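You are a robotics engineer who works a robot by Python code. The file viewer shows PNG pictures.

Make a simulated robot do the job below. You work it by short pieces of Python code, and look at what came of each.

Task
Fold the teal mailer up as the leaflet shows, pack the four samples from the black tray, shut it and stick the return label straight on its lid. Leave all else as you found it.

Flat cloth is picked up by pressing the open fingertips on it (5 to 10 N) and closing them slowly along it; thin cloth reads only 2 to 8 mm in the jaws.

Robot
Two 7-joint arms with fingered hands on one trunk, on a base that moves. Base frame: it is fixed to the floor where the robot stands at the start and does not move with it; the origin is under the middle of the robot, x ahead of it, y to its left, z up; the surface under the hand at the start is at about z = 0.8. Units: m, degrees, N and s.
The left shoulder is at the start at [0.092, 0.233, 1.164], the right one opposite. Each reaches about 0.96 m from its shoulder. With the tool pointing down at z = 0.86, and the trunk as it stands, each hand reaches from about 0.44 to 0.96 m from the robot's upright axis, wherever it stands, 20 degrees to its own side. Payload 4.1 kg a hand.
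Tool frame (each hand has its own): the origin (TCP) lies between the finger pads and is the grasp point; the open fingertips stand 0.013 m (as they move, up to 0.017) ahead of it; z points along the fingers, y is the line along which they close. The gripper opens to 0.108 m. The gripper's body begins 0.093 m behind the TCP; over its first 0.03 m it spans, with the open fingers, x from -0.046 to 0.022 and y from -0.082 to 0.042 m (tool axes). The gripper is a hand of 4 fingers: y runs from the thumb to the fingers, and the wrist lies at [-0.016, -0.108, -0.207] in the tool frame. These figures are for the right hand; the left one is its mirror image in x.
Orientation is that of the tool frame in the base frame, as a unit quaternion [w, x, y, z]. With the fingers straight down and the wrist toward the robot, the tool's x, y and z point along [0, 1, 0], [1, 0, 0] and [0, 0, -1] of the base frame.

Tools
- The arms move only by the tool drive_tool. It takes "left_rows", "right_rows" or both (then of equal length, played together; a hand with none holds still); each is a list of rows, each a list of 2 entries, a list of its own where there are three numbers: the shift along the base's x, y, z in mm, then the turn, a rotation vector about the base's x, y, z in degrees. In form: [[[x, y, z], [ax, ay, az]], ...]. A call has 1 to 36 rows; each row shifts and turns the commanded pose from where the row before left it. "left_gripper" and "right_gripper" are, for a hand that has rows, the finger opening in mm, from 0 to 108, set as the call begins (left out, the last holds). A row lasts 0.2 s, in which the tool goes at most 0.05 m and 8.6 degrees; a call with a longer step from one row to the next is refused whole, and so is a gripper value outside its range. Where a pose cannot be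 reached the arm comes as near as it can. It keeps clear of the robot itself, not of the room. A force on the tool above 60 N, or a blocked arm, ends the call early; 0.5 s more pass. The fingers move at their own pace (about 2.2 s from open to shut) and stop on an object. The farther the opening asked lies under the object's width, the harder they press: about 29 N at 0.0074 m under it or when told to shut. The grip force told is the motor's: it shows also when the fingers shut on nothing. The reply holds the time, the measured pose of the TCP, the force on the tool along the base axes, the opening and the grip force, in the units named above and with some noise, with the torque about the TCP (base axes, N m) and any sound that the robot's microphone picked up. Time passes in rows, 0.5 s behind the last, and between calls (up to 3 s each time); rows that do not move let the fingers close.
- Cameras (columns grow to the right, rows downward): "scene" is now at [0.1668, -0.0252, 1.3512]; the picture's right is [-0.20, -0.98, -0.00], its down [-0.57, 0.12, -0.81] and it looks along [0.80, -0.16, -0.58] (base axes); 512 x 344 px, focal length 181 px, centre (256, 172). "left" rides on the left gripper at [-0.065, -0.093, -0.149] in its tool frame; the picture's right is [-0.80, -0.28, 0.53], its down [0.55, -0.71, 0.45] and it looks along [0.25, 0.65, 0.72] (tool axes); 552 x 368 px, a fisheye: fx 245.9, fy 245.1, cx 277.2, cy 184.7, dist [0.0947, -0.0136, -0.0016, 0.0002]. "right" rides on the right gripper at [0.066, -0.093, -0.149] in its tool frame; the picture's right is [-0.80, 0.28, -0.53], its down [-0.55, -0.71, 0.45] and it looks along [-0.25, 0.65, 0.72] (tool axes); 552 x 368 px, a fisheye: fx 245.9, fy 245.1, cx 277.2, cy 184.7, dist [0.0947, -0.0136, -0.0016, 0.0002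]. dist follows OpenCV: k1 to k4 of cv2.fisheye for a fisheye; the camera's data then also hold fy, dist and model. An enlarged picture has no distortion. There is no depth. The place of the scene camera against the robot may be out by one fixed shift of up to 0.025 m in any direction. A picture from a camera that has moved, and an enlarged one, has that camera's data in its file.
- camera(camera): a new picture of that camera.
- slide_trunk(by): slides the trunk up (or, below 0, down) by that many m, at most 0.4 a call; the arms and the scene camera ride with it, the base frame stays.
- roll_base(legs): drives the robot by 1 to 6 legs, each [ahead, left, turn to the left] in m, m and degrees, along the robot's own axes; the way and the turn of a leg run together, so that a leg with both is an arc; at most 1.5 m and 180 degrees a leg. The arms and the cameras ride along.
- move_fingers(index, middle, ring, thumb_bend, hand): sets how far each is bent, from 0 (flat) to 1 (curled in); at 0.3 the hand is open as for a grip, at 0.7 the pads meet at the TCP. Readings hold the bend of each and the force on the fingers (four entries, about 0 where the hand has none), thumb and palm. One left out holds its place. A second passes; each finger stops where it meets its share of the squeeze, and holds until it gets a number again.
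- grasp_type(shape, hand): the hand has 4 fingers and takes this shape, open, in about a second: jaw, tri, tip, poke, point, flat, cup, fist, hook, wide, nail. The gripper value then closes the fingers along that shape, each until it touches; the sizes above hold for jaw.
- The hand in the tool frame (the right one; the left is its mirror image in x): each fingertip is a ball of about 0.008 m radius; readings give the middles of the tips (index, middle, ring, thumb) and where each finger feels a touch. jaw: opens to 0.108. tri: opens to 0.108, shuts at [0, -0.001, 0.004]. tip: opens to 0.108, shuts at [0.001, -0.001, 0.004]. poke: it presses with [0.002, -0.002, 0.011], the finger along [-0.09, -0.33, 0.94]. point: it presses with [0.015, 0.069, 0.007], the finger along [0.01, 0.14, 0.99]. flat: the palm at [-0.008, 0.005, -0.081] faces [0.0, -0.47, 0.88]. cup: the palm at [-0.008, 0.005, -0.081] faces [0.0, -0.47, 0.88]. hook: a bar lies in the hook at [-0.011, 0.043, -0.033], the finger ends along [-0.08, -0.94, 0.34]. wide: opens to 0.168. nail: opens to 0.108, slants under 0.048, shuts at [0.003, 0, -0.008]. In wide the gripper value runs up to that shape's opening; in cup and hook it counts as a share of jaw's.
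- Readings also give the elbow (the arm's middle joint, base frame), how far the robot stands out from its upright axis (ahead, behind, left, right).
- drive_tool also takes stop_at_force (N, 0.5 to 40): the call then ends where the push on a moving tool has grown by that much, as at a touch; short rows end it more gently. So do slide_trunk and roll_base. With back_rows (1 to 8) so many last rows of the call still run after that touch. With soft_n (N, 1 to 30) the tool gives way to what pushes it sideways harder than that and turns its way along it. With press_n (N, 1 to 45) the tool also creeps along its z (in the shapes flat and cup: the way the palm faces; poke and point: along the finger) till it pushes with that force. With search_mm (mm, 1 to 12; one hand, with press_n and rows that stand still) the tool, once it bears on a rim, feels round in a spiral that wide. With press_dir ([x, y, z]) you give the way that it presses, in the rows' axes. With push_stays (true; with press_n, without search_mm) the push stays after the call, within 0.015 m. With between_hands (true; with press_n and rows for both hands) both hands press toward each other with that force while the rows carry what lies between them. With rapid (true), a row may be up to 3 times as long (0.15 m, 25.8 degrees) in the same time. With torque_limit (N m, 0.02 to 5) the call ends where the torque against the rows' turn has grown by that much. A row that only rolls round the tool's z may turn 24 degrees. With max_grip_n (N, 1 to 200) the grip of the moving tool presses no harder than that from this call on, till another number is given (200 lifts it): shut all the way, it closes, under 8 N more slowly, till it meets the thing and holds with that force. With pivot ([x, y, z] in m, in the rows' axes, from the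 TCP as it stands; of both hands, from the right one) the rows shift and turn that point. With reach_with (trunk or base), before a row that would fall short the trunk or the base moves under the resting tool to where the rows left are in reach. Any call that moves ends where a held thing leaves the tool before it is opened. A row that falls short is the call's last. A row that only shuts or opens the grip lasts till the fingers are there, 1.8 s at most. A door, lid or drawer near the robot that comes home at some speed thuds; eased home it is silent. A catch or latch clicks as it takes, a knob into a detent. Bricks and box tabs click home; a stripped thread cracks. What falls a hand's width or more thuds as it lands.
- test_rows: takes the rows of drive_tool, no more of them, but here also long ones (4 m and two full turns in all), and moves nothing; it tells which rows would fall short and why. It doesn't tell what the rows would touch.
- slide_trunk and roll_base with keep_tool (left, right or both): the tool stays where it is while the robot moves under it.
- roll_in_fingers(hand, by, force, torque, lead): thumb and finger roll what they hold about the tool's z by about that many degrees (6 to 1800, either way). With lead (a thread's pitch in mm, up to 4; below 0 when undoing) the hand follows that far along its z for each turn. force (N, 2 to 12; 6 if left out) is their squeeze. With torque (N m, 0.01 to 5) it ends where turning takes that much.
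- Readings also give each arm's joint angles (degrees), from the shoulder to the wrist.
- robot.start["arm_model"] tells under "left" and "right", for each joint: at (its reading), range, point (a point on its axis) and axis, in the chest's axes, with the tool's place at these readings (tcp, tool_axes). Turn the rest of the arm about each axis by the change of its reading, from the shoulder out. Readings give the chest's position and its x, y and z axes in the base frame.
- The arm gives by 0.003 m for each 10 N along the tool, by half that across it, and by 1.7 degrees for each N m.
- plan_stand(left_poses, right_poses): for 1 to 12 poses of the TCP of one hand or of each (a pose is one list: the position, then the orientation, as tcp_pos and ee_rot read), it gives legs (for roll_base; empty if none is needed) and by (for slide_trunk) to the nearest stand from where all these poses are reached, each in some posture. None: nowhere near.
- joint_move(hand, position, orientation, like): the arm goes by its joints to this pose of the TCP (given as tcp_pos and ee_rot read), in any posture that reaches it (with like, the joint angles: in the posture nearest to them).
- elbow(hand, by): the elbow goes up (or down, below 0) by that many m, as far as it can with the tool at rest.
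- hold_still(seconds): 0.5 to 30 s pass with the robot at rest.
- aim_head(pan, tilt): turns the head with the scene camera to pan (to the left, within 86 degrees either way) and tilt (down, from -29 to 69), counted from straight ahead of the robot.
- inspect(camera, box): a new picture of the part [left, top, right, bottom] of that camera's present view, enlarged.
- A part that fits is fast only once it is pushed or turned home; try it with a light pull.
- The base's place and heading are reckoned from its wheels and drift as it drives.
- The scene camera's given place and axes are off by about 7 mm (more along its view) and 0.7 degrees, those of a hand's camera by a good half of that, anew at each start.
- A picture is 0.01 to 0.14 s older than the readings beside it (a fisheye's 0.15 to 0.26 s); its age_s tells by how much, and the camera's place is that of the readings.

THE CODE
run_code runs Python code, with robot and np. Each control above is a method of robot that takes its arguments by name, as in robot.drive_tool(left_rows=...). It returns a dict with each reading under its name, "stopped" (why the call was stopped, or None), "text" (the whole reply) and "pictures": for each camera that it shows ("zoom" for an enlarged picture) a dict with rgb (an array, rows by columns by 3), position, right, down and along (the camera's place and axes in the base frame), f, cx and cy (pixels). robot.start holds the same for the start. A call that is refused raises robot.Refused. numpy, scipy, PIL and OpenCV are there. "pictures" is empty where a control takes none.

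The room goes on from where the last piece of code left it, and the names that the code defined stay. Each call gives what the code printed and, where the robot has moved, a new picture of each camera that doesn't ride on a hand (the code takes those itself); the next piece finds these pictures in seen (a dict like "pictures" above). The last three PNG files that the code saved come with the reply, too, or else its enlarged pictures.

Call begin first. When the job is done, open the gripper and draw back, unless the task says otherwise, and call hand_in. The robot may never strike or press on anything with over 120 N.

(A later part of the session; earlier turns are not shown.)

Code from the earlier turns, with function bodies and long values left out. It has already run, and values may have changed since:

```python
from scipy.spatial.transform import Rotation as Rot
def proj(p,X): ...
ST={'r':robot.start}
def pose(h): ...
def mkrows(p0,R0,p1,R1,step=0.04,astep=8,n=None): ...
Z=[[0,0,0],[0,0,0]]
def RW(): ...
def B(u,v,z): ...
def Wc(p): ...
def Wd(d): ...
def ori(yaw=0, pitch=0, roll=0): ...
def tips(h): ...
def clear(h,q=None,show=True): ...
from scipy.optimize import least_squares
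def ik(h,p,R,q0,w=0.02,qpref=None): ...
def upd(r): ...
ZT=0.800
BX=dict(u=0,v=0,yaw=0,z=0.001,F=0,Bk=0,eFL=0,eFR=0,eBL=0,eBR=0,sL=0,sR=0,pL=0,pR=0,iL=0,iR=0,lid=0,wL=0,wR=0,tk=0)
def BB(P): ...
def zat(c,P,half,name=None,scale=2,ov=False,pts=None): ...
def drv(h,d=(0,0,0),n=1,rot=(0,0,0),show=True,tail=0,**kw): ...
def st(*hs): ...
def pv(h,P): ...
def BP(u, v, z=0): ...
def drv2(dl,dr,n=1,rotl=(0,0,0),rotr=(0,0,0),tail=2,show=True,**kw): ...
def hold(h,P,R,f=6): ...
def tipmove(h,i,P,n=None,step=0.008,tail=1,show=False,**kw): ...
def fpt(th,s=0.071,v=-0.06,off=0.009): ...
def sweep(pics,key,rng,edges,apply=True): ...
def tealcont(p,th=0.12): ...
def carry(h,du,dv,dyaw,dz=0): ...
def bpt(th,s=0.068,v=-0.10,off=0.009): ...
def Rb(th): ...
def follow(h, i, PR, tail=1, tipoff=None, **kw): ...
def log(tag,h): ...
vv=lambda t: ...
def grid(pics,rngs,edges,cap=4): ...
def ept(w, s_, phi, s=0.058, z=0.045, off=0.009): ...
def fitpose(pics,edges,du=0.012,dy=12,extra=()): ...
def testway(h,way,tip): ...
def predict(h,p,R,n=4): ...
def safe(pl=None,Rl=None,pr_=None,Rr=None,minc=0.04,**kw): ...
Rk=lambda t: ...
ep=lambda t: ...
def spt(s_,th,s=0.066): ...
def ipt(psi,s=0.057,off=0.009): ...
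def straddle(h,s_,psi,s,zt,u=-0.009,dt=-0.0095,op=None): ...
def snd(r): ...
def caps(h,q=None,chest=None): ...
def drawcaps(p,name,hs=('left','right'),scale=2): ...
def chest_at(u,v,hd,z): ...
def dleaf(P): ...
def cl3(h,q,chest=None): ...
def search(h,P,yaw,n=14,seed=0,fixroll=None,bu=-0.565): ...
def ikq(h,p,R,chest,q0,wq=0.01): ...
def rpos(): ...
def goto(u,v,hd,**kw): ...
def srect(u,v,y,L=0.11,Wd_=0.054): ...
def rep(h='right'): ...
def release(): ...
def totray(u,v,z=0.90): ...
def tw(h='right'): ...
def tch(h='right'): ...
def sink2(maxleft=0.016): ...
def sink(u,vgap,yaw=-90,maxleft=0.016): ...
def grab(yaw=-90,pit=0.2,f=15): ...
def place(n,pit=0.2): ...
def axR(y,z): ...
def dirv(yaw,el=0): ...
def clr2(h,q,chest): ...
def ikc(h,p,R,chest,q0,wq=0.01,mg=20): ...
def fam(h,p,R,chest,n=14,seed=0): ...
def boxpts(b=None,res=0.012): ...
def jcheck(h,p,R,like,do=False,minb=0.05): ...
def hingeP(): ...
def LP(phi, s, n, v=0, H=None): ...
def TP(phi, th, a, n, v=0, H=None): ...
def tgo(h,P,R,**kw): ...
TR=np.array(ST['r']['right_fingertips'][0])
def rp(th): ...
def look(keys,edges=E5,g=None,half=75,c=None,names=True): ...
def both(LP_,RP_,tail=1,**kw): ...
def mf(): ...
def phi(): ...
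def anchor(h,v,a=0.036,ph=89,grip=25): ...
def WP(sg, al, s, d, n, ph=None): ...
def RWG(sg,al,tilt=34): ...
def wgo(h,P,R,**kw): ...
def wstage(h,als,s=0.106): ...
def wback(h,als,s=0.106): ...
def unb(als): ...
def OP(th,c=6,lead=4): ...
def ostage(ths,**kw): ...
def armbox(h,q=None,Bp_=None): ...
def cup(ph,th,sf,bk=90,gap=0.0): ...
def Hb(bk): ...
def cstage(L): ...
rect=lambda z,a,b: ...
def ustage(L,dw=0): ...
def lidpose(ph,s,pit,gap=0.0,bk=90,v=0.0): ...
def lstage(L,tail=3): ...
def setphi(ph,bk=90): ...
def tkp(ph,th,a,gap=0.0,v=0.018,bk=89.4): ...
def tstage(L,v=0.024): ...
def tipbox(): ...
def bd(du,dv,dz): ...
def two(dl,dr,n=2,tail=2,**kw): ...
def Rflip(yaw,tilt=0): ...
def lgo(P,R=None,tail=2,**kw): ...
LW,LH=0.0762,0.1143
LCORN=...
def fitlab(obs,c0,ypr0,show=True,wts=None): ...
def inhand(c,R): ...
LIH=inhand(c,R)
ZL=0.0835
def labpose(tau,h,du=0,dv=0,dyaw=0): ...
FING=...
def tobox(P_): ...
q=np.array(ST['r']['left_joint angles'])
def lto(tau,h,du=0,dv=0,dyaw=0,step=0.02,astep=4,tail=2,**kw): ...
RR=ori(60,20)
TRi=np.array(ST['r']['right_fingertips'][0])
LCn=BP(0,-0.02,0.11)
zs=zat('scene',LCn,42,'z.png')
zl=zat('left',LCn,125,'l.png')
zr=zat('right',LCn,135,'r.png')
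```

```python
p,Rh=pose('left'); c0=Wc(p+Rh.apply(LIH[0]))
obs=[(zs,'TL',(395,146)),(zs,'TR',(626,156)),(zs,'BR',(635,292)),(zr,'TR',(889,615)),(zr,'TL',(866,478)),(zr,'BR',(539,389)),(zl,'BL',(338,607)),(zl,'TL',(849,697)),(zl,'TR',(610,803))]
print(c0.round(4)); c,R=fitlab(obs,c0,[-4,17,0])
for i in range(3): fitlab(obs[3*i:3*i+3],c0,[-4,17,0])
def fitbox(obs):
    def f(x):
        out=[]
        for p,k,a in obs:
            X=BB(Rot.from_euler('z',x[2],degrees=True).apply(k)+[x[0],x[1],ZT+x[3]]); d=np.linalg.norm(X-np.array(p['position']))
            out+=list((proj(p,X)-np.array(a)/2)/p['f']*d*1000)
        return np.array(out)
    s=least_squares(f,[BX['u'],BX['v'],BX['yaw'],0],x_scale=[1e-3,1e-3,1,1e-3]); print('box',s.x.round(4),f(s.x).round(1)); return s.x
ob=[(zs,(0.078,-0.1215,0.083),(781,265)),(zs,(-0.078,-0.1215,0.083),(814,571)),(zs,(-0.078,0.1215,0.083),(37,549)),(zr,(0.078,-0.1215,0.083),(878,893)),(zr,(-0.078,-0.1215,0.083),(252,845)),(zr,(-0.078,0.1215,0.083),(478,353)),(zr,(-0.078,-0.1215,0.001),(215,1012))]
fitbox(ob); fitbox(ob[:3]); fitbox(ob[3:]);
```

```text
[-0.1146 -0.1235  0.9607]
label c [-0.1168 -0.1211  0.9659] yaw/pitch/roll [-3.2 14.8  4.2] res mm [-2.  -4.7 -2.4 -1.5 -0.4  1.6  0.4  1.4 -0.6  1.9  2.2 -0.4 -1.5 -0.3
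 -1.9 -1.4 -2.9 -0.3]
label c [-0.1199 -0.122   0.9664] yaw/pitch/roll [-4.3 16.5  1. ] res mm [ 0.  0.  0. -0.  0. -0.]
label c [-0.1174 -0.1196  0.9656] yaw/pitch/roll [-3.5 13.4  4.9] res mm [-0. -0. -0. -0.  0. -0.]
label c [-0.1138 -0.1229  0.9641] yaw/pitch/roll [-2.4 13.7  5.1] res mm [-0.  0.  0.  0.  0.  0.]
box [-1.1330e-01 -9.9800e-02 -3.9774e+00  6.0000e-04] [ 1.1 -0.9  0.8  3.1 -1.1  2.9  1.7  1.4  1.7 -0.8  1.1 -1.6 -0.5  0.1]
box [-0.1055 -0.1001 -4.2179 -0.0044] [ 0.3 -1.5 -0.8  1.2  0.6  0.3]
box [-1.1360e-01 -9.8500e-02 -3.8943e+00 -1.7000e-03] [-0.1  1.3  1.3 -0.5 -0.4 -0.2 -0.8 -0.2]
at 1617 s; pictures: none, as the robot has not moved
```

```python
BX.update(u=-0.1135,v=-0.0995,yaw=-4.0)
LIH=inhand(np.array([-0.1165,-0.121,0.9645]),Rot.from_euler('ZYX',[-3.2,14.5,4.2],degrees=True)); print(LIH[0].round(4))
lto(17,0.02,step=0.01); mf(); print(ST['r']['left_fingertips'])
LCn=BP(0,-0.02,0.09)
zs=zat('scene',LCn,42,'z.png'); zl=zat('left',LCn,125,'l.png'); zr=zat('right',LCn,125,'r.png');
```

```text
[-0.0243 -0.0052  0.0407]
left tcp [-0.1584 -0.1148  0.9374] F [ 0.1  0.2 -0.1] idx [-0.1563 -0.1142  0.9315] thb [-0.153  -0.1151  0.9417] ff [10.9, 0.0, 0.1, 0.0, 10.9, 0.0] op 0.0003 
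    meanF [[-0.1, -0.3, -0.1], [-0.0, -0.1, 0.2]]
[[-0.004, 0.004, 0.0027], [0.0094, -0.0032, -0.0631], [0.0279, -0.0035, -0.0708], [-0.0005, -0.0061, 0.0032]]
at 1620 s; pictures: scene, z.png, l.png, r.png
```

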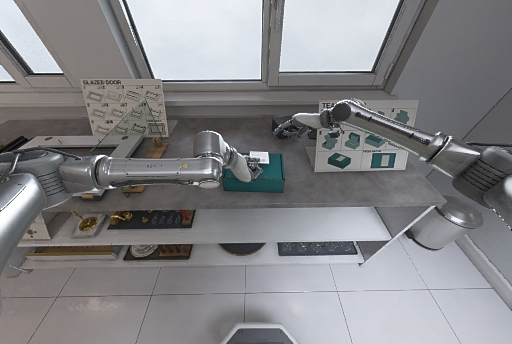

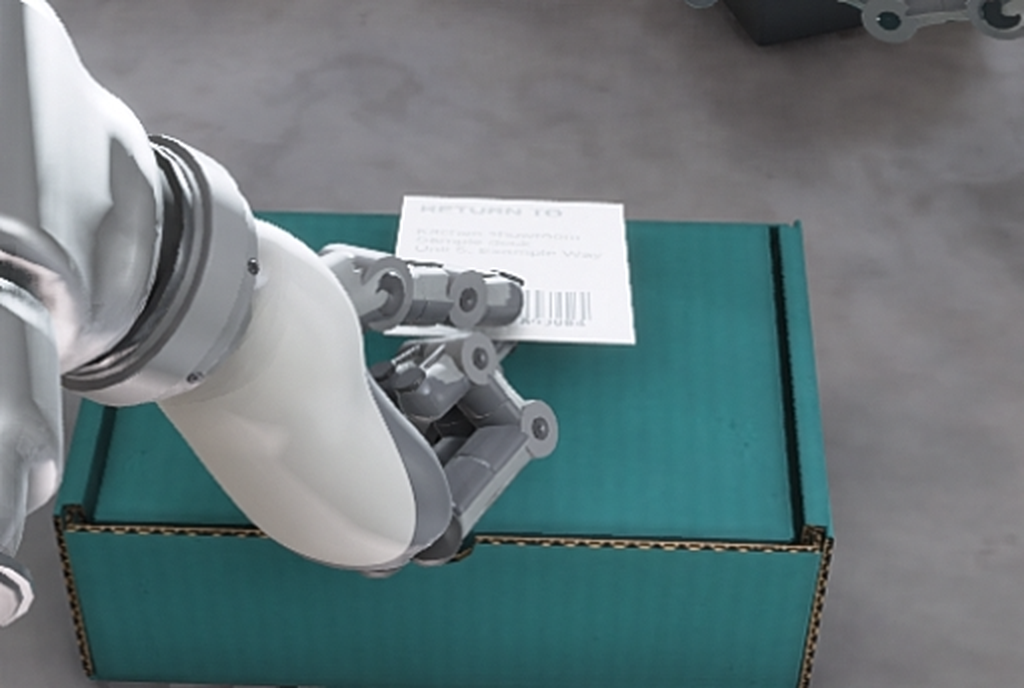

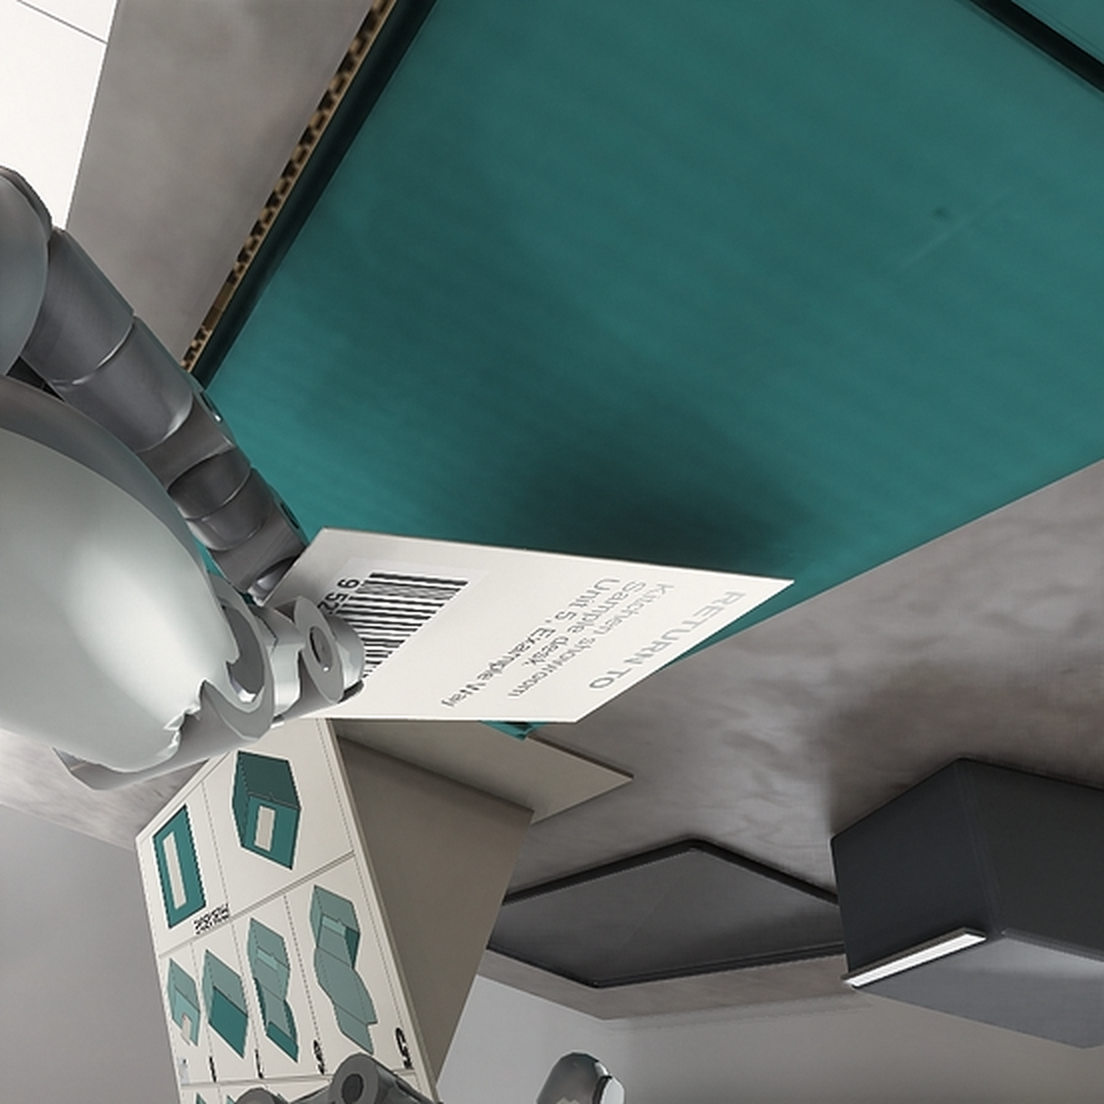

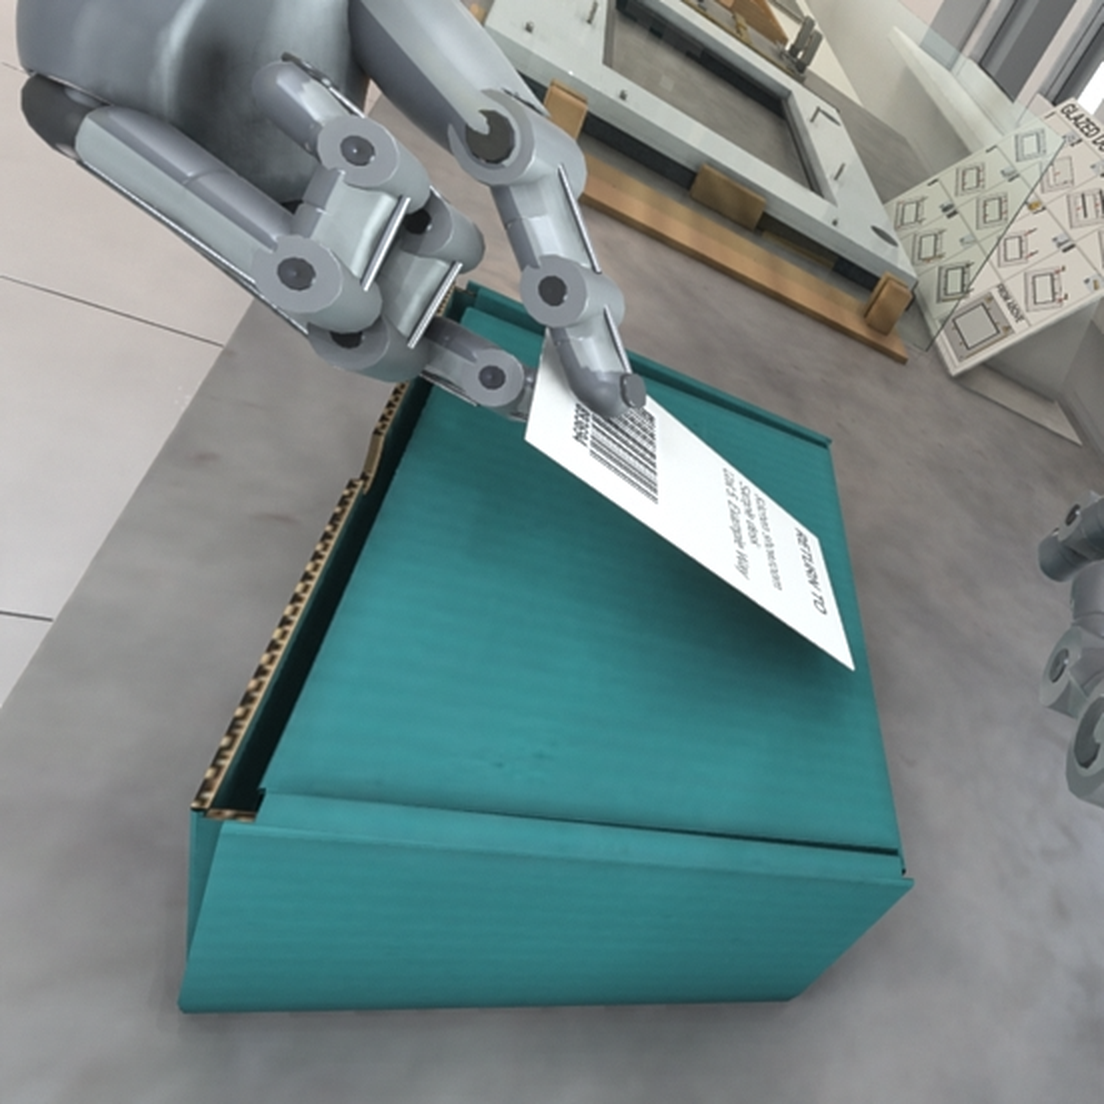

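```python
BC={'br':(0.078,-0.1215,0.083),'fr':(-0.078,-0.1215,0.083),'fl':(-0.078,0.1215,0.083),'bl':(0.078,0.1215,0.083),'fr0':(-0.078,-0.1215,0.001),'fl0':(-0.078,0.1215,0.001)}
def relfit(views,x0=(0,-0.02,0.11,0,17,0)):
    def f(x):
        Rl=Rot.from_euler('ZYX',x[3:6],degrees=True); out=[]
        for i,(p,ob) in enumerate(views):
            e=x[6+6*i:12+6*i]; o=np.array(p['position']); Re=Rot.from_rotvec(e[3:],degrees=True)
            for k,a in ob.items():
                Xb=x[:3]+Rl.apply(LCORN[k]) if k in LCORN else np.array(BC[k])
                X=BB(BP(*Xb)); X=o+Re.apply(X-o+e[:3]); d=np.linalg.norm(X-o)
                out+=list((proj(p,X)-np.array(a)/2)/p['f']*d*1000/0.6)
            out+=list(e[:3]/0.004)+list(e[3:]/0.6)
        return np.array(out)
    s=least_squares(f,np.r_[x0,np.zeros(6*len(views))],x_scale=([1e-3]*3+[1]*3)*(1+len(views))); x=s.x
    Rl=Rot.from_euler('ZYX',x[3:6],degrees=True)
    print('c',x[:3].round(4),'ypr',x[3:6].round(2),'rms',np.sqrt(np.mean(s.fun**2)).round(2),{k:(x[:3]+Rl.apply(v)).round(4).tolist() for k,v in LCORN.items()})
    return x[:3],Rl
V=[(zs,{'TL':(404,195),'TR':(623,204),'BR':(635,344),'br':(800,220),'fr':(832,528),'fl':(54,506)}),
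   (zr,{'TR':(854,670),'TL':(817,538),'BR':(525,440),'br':(913,880),'fr':(223,821),'fl':(470,284),'bl':(831,440),'fr0':(181,1007)}),
   (zl,{'BL':(323,530),'TL':(794,581),'TR':(577,721),'br':(524,739)})]
cb,Rb=relfit(V); relfit(V[:2]); relfit(V[1:2]);
```

```text
c [ 0.0004 -0.0186  0.1206] ypr [-1.48 19.32 -4.33] rms 2.07 {'BL': [-0.0535, 0.0208, 0.1368], 'BR': [-0.0536, -0.0553, 0.1422], 'TL': [0.0543, 0.018, 0.099], 'TR': [0.0543, -0.058, 0.1044]}
c [ 0.0009 -0.018   0.12  ] ypr [-1.51 19.38 -3.66] rms 2.26 {'BL': [-0.0528, 0.0214, 0.1367], 'BR': [-0.0532, -0.0546, 0.1413], 'TL': [0.055, 0.0186, 0.0988], 'TR': [0.0546, -0.0575, 0.1034]}
c [ 0.     -0.0225  0.1227] ypr [-1.09 21.79 -6.49] rms 0.39 {'BL': [-0.0539, 0.0163, 0.1399], 'BR': [-0.0521, -0.0594, 0.1479], 'TL': [0.0522, 0.0143, 0.0975], 'TR': [0.054, -0.0614, 0.1055]}
at 1620 s; pictures: none, as the robot has not moved
```

```python
r=upd(robot.grasp_type(shape='poke',hand='right')); r=upd(robot.hold_still(seconds=0.6)); print(r['right_fingertips'])
TPK=np.array(r['right_fingertips'][0]); RR=ori(62,19)
follow('right',0,[(BP(0.06,-0.035,0.145),RR)],tipoff=TPK,tail=0); st('right'); rep('right')
# turn the label by +1.2 deg about the vertical through its centre, level the roll a little
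p,Rh=pose('left'); piv=list(map(float,BB(BP(*cb))-p))
drv('left',bd(0.002,-0.001,0),2,rot=np.array([0,0,1.2])+2.0*dirv(BX['yaw'],-19),pivot=piv,tail=0)
drv('left',[0,0,-0.012],4,tail=2); mf(); print(ST['r']['left_fingertips'])
zs=zat('scene',LCn,42,'z.png'); zl=zat('left',LCn,125,'l.png'); zr=zat('right',LCn,135,'r.png');
```

```text
[[0.0014, 0.0011, 0.0035], [-0.01, -0.0042, -0.0508], [-0.027, -0.0084, -0.0596], [0.0066, -0.0034, -0.044]]
right tcp [-0.0538 -0.1434  0.9468] F [-0.3  0.2 -0.7] idx [-0.054  -0.1408  0.9439] thb [-0.0677 -0.1558  0.9874] ff [0.0, 0.0, 0.0, 0.0, 0.0, 0.0] op 0.0 
  q [63.2, 37.2, -58.3, 82.2, 86.3, -37.8, -17.6] elbow [-0.404 -0.501  1.122] chest z 1.2236 {'upper': 0.381, 'fore': 0.302, 'fore2': 0.237, 'wrist': 0.14, 'cam': 0.189, 'hand': 0.16}
   clear right {'leaflet': (0.135, 'wrist')}
left tcp [-0.1567 -0.1166  0.9376] F [-1.  -0.1 -0.5] idx [-0.155  -0.1173  0.9329] thb [-0.1501 -0.1165  0.9432] ff [10.7, 0.0, 0.0, 0.1, 10.6, 0.0] op 0.0006 
left tcp [-0.1552 -0.1159  0.9242] F [0.9 0.  0.9] idx [-0.1535 -0.1166  0.9195] thb [-0.1486 -0.1158  0.9298] ff [10.1, 0.0, 0.0, 0.0, 10.1, 0.1] op 0.0001 
    meanF [[0.3, 0.2, 0.2], [-0.0, -0.1, -0.0]]
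[[-0.0021, 0.0035, 0.003], [0.0094, -0.0032, -0.0631], [0.0279, -0.0035, -0.0708], [-0.0009, -0.0079, 0.0034]]
at 1627 s; pictures: scene, z.png, l.png, r.png
```

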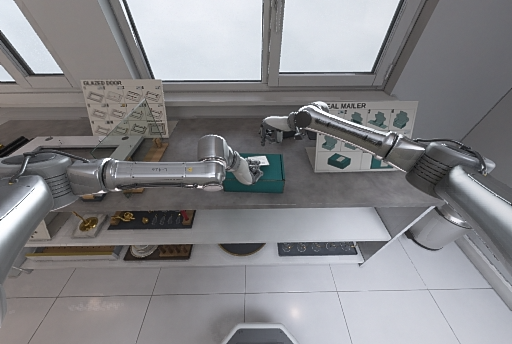

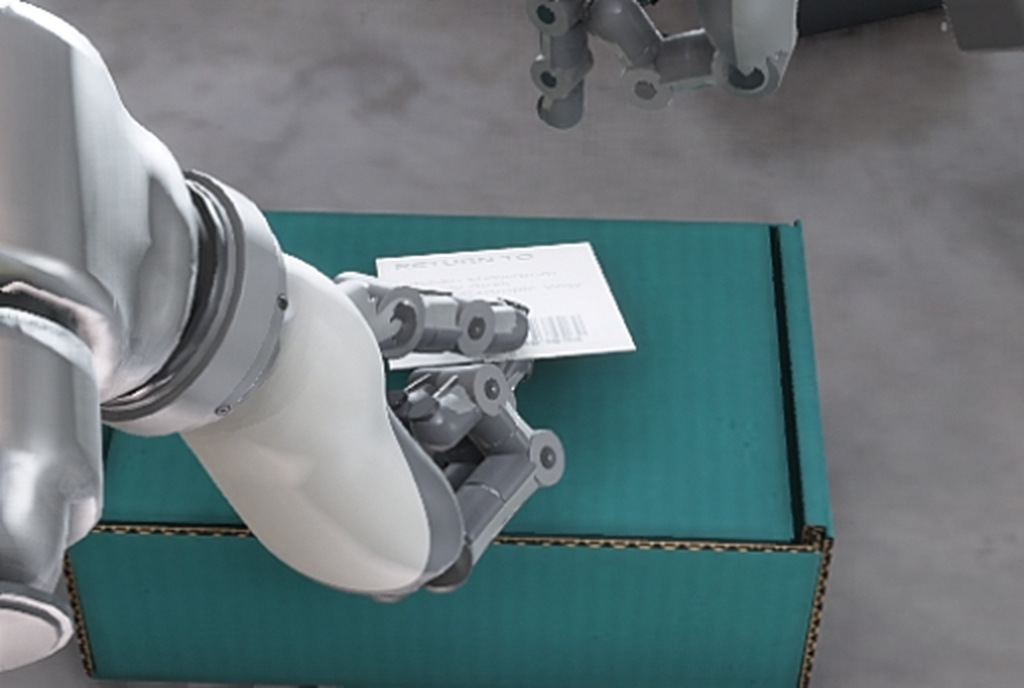

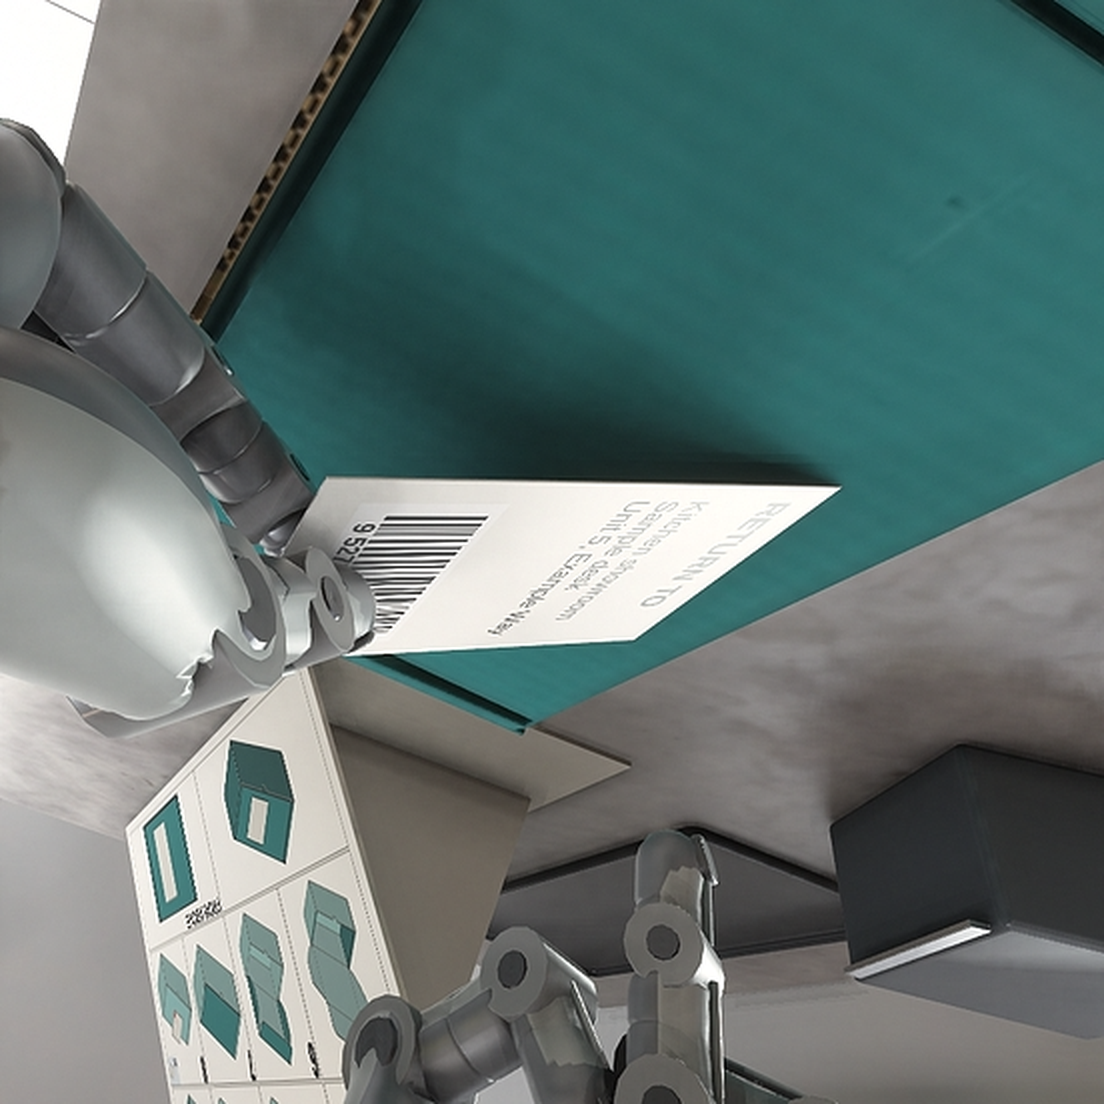

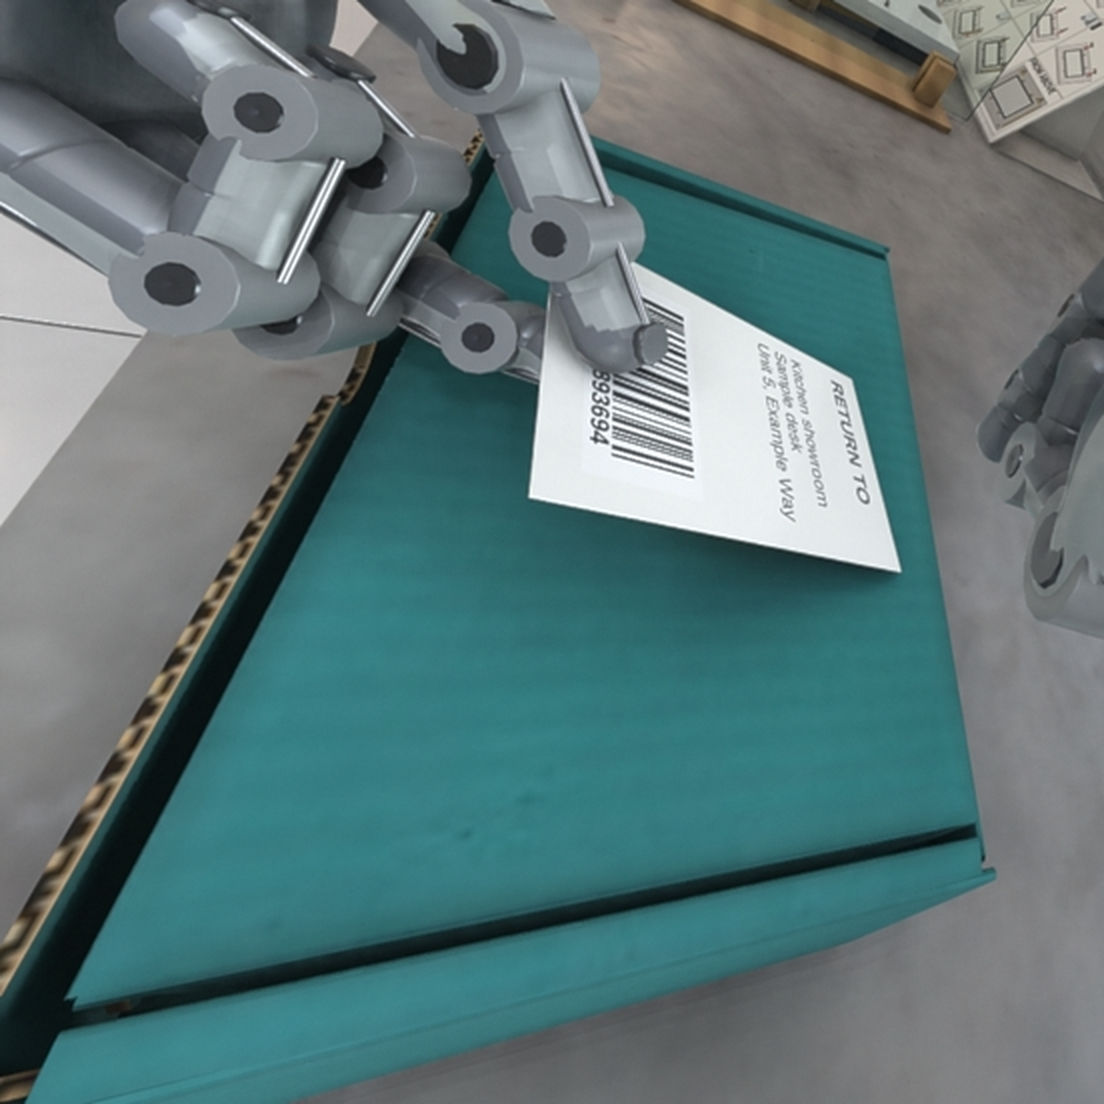

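```python
V=[(zs,{'TL':(377,258),'TR':(589,242),'BR':(636,350),'br':(800,220),'fr':(832,528)}),
   (zr,{'TR':(901,572),'TL':(851,378),'BR':(529,497),'br':(996,871),'bl':(889,249)}),
   (zl,{'BL':(326,478),'TL':(842,487),'TR':(636,640),'br':(522,733)})]
cb,Rb=relfit(V)
zat('left',BP(*(cb+Rb.apply(LCORN['TL']))),30,'a.png',scale=1.4); zat('right',BP(*(cb+Rb.apply(LCORN['TR']))),45,'b.png',scale=1.4);
```

```text
c [ 0.0027 -0.0144  0.1054] ypr [ 7.34 22.27 -1.12] rms 0.58 {'BL': [-0.0549, 0.0166, 0.1264], 'BR': [-0.0446, -0.0589, 0.1278], 'TL': [0.05, 0.0301, 0.0831], 'TR': [0.0603, -0.0454, 0.0845]}
at 1627 s; pictures: a.png, b.png
```

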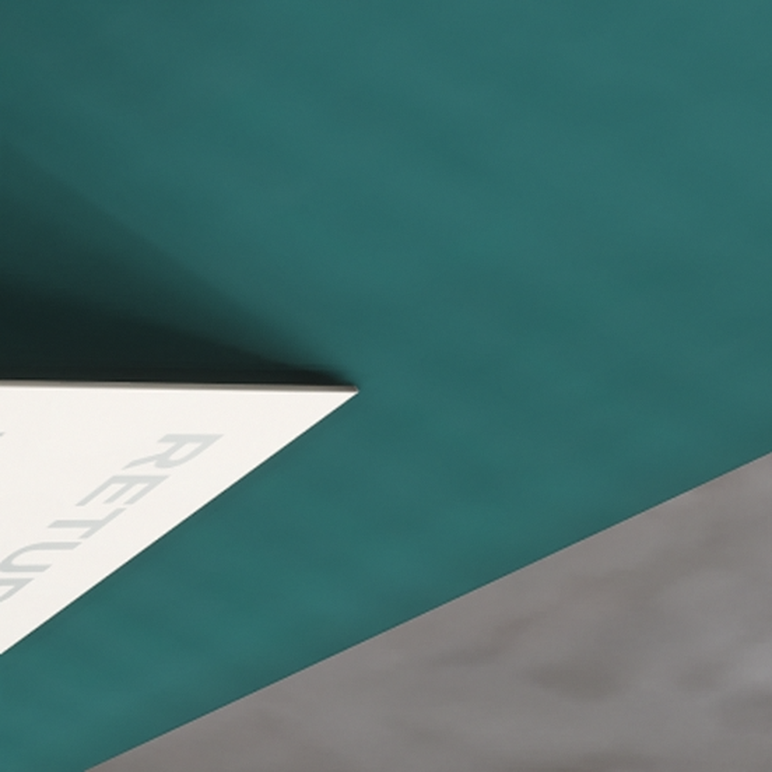

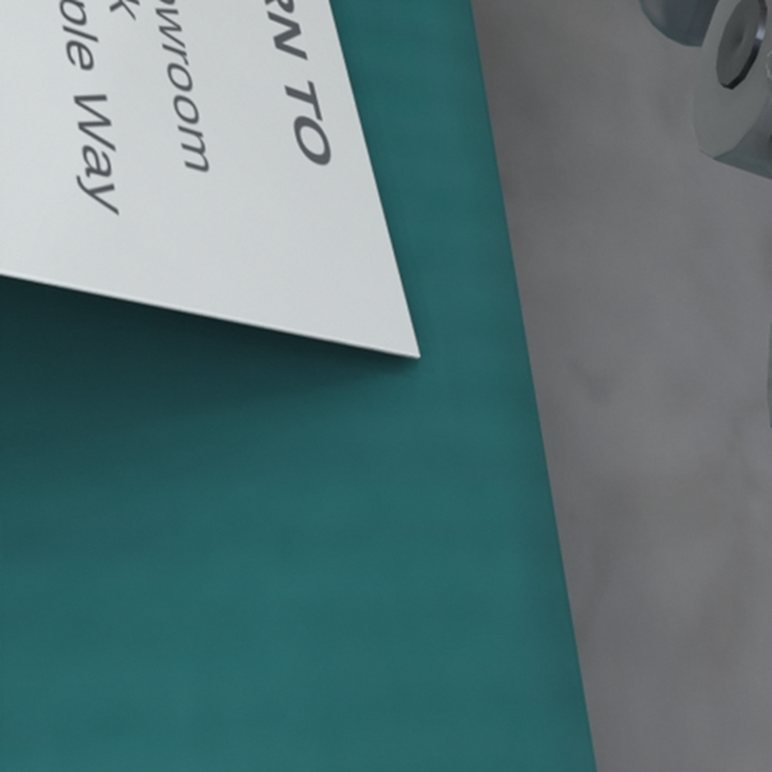

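```python
drv('left',[0,0,0.006],3,tail=1); mf()
p,Rh=pose('left'); pin=BB((tips('left')[0]+tips('left')[3])/2); print(tobox(Wc(pin)).round(4))
drv('left',[0,0,0],4,rot=[0,0,-7.4],pivot=list(map(float,pin-p)),tail=2); print(ST['r']['left_fingertips'])
zs=zat('scene',LCn,42,'z.png'); zl=zat('left',LCn,125,'l.png'); zr=zat('right',LCn,135,'r.png');
```

```text
left tcp [-0.1566 -0.1162  0.9307] F [-0.1 -0.5  0.5] idx [-0.1549 -0.117   0.926 ] thb [-0.1501 -0.1161  0.9363] ff [10.8, 0.0, 0.0, 0.1, 10.6, 0.0] op 0.0 
    meanF []
[-0.0377 -0.0198  0.1312]
left tcp [-0.1563 -0.1157  0.9302] F [ 0.4  0.1 -0.5] idx [-0.1547 -0.1167  0.9255] thb [-0.1498 -0.1164  0.9358] ff [10.7, 0.1, 0.1, 0.0, 10.7, 0.0] op 0.0 
[[-0.0021, 0.0035, 0.003], [0.0094, -0.0032, -0.0631], [0.0279, -0.0035, -0.0708], [-0.0009, -0.0079, 0.0034]]
at 1630 s; pictures: scene, z.png, l.png, r.png
```

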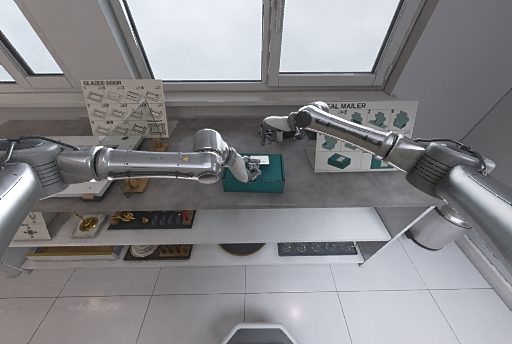

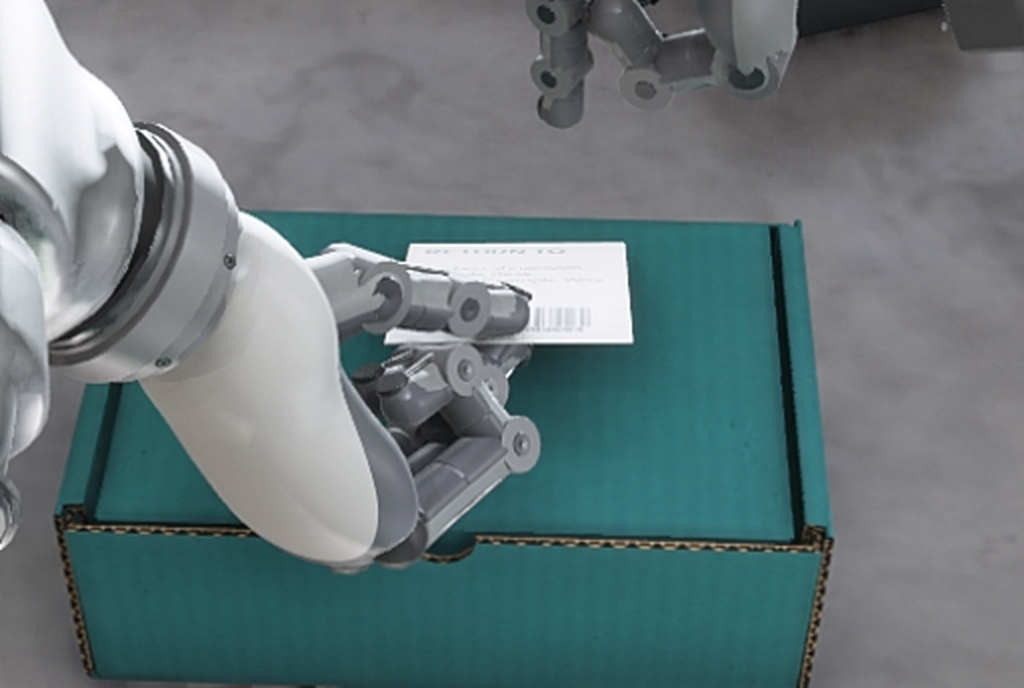

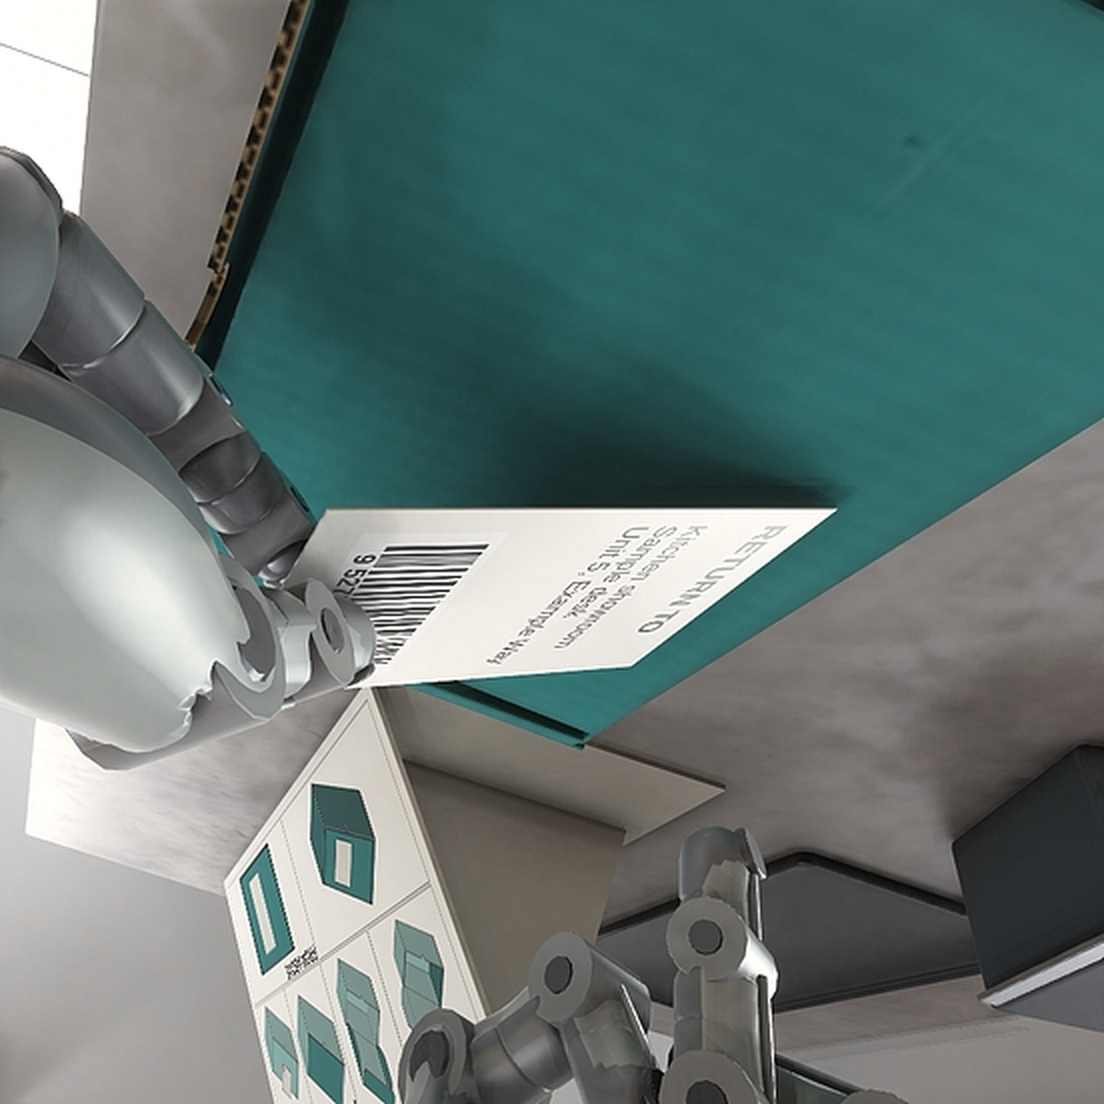

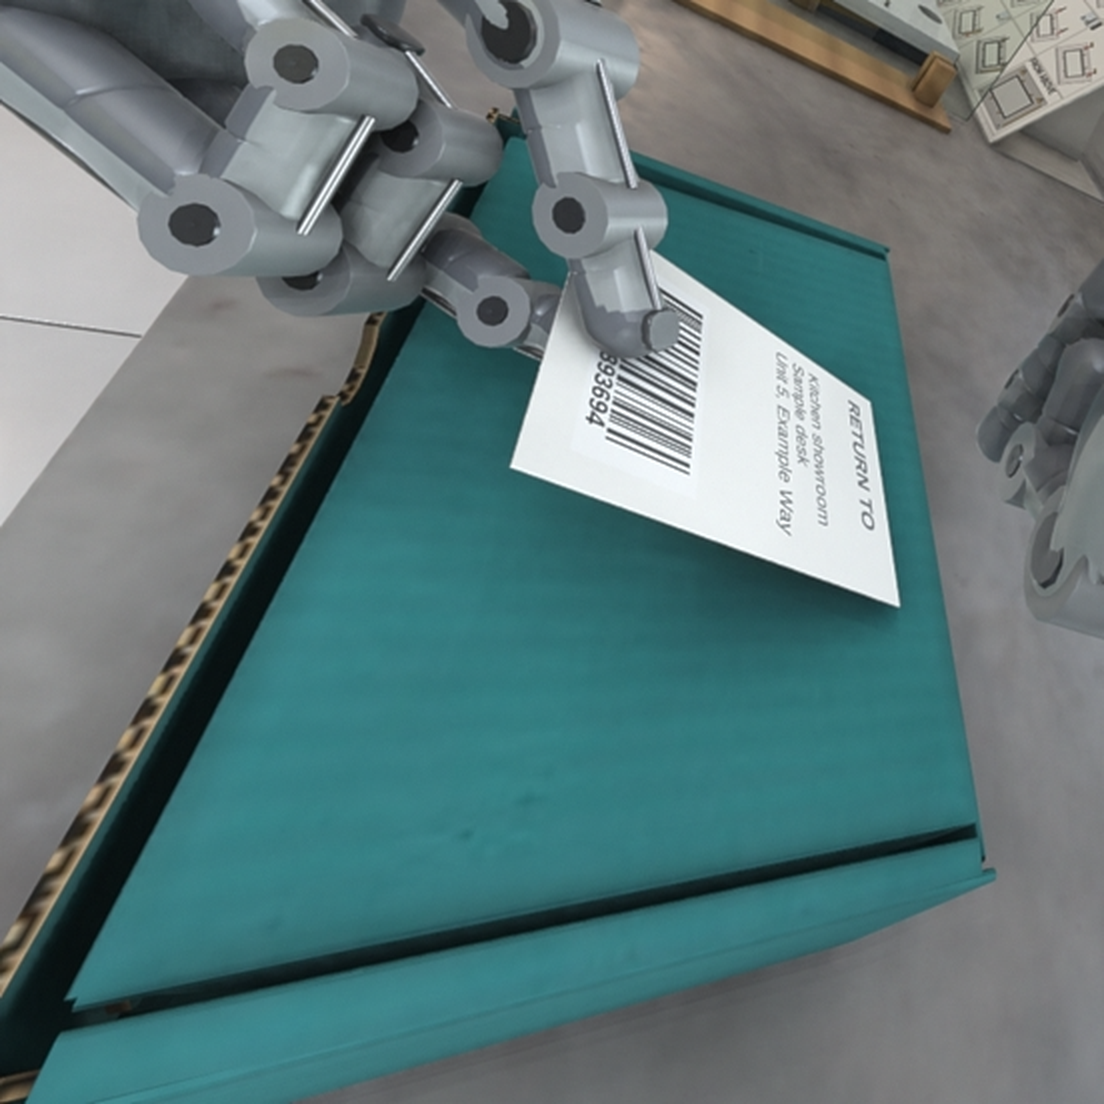

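```python
V=[(zs,{'TL':(411,243),'TR':(625,242),'BR':(634,343),'BL':(385,343),'br':(800,220),'fr':(832,528)}),
   (zr,{'TR':(900,606),'TL':(871,403),'BR':(511,467),'br':(996,871),'bl':(889,249)}),
   (zl,{'BL':(326,509),'TL':(837,509),'TR':(632,665),'br':(580,750)})]
cb,Rb=relfit(V)
```

```text
c [ 0.0036 -0.0198  0.1097] ypr [-0.29 23.69 -1.8 ] rms 0.54 {'BL': [-0.049, 0.0186, 0.1315], 'BR': [-0.0484, -0.0576, 0.1337], 'TL': [0.0557, 0.018, 0.0856], 'TR': [0.0563, -0.0581, 0.0878]}
at 1630 s; pictures: none, as the robot has not moved
```

```python
p,Rh=pose('left'); pin=BB((tips('left')[0]+tips('left')[3])/2)
drv('left',bd(0.0005,0,0),1,rot=1.6*dirv(BX['yaw'],-23.5),pivot=list(map(float,pin-p)),tail=0,show=False)
drv('left',[0,0,-0.003],2,tail=1)
follow('right',0,[(BP(0.047,-0.0197,0.125),RR),(BP(0.047,-0.0197,0.104),RR)],tipoff=TPK,tail=2); st('right'); print(tobox(tips('right')[0]).round(4)); rep('right')
zs=zat('scene',LCn,42,'z.png'); zl=zat('left',LCn,125,'l.png'); zr=zat('right',LCn,135,'r.png');
```

```text
left tcp [-0.1559 -0.1166  0.9271] F [-0.1  0.2  0.5] idx [-0.1543 -0.1174  0.9224] thb [-0.1494 -0.1175  0.9327] ff [10.6, 0.1, 0.1, 0.0, 10.8, 0.0] op 0.0 
right tcp [-0.0681 -0.1235  0.9068] F [-0.9 -0.7  0.2] idx [-0.0683 -0.1209  0.9039] thb [-0.0823 -0.1361  0.9472] ff [0.0, 0.0, 0.1, 0.1, 0.0, 0.0] op 0.0 
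[ 0.0466 -0.0182  0.1039]
  q [61.0, 35.5, -61.3, 83.2, 82.0, -33.7, -15.4] elbow [-0.408 -0.493  1.102] chest z 1.2214 {'upper': 0.372, 'fore': 0.293, 'fore2': 0.237, 'wrist': 0.146, 'cam': 0.19, 'hand': 0.17}
   clear right {'leaflet': (0.141, 'wrist')}
at 1634 s; pictures: scene, z.png, l.png, r.png
```

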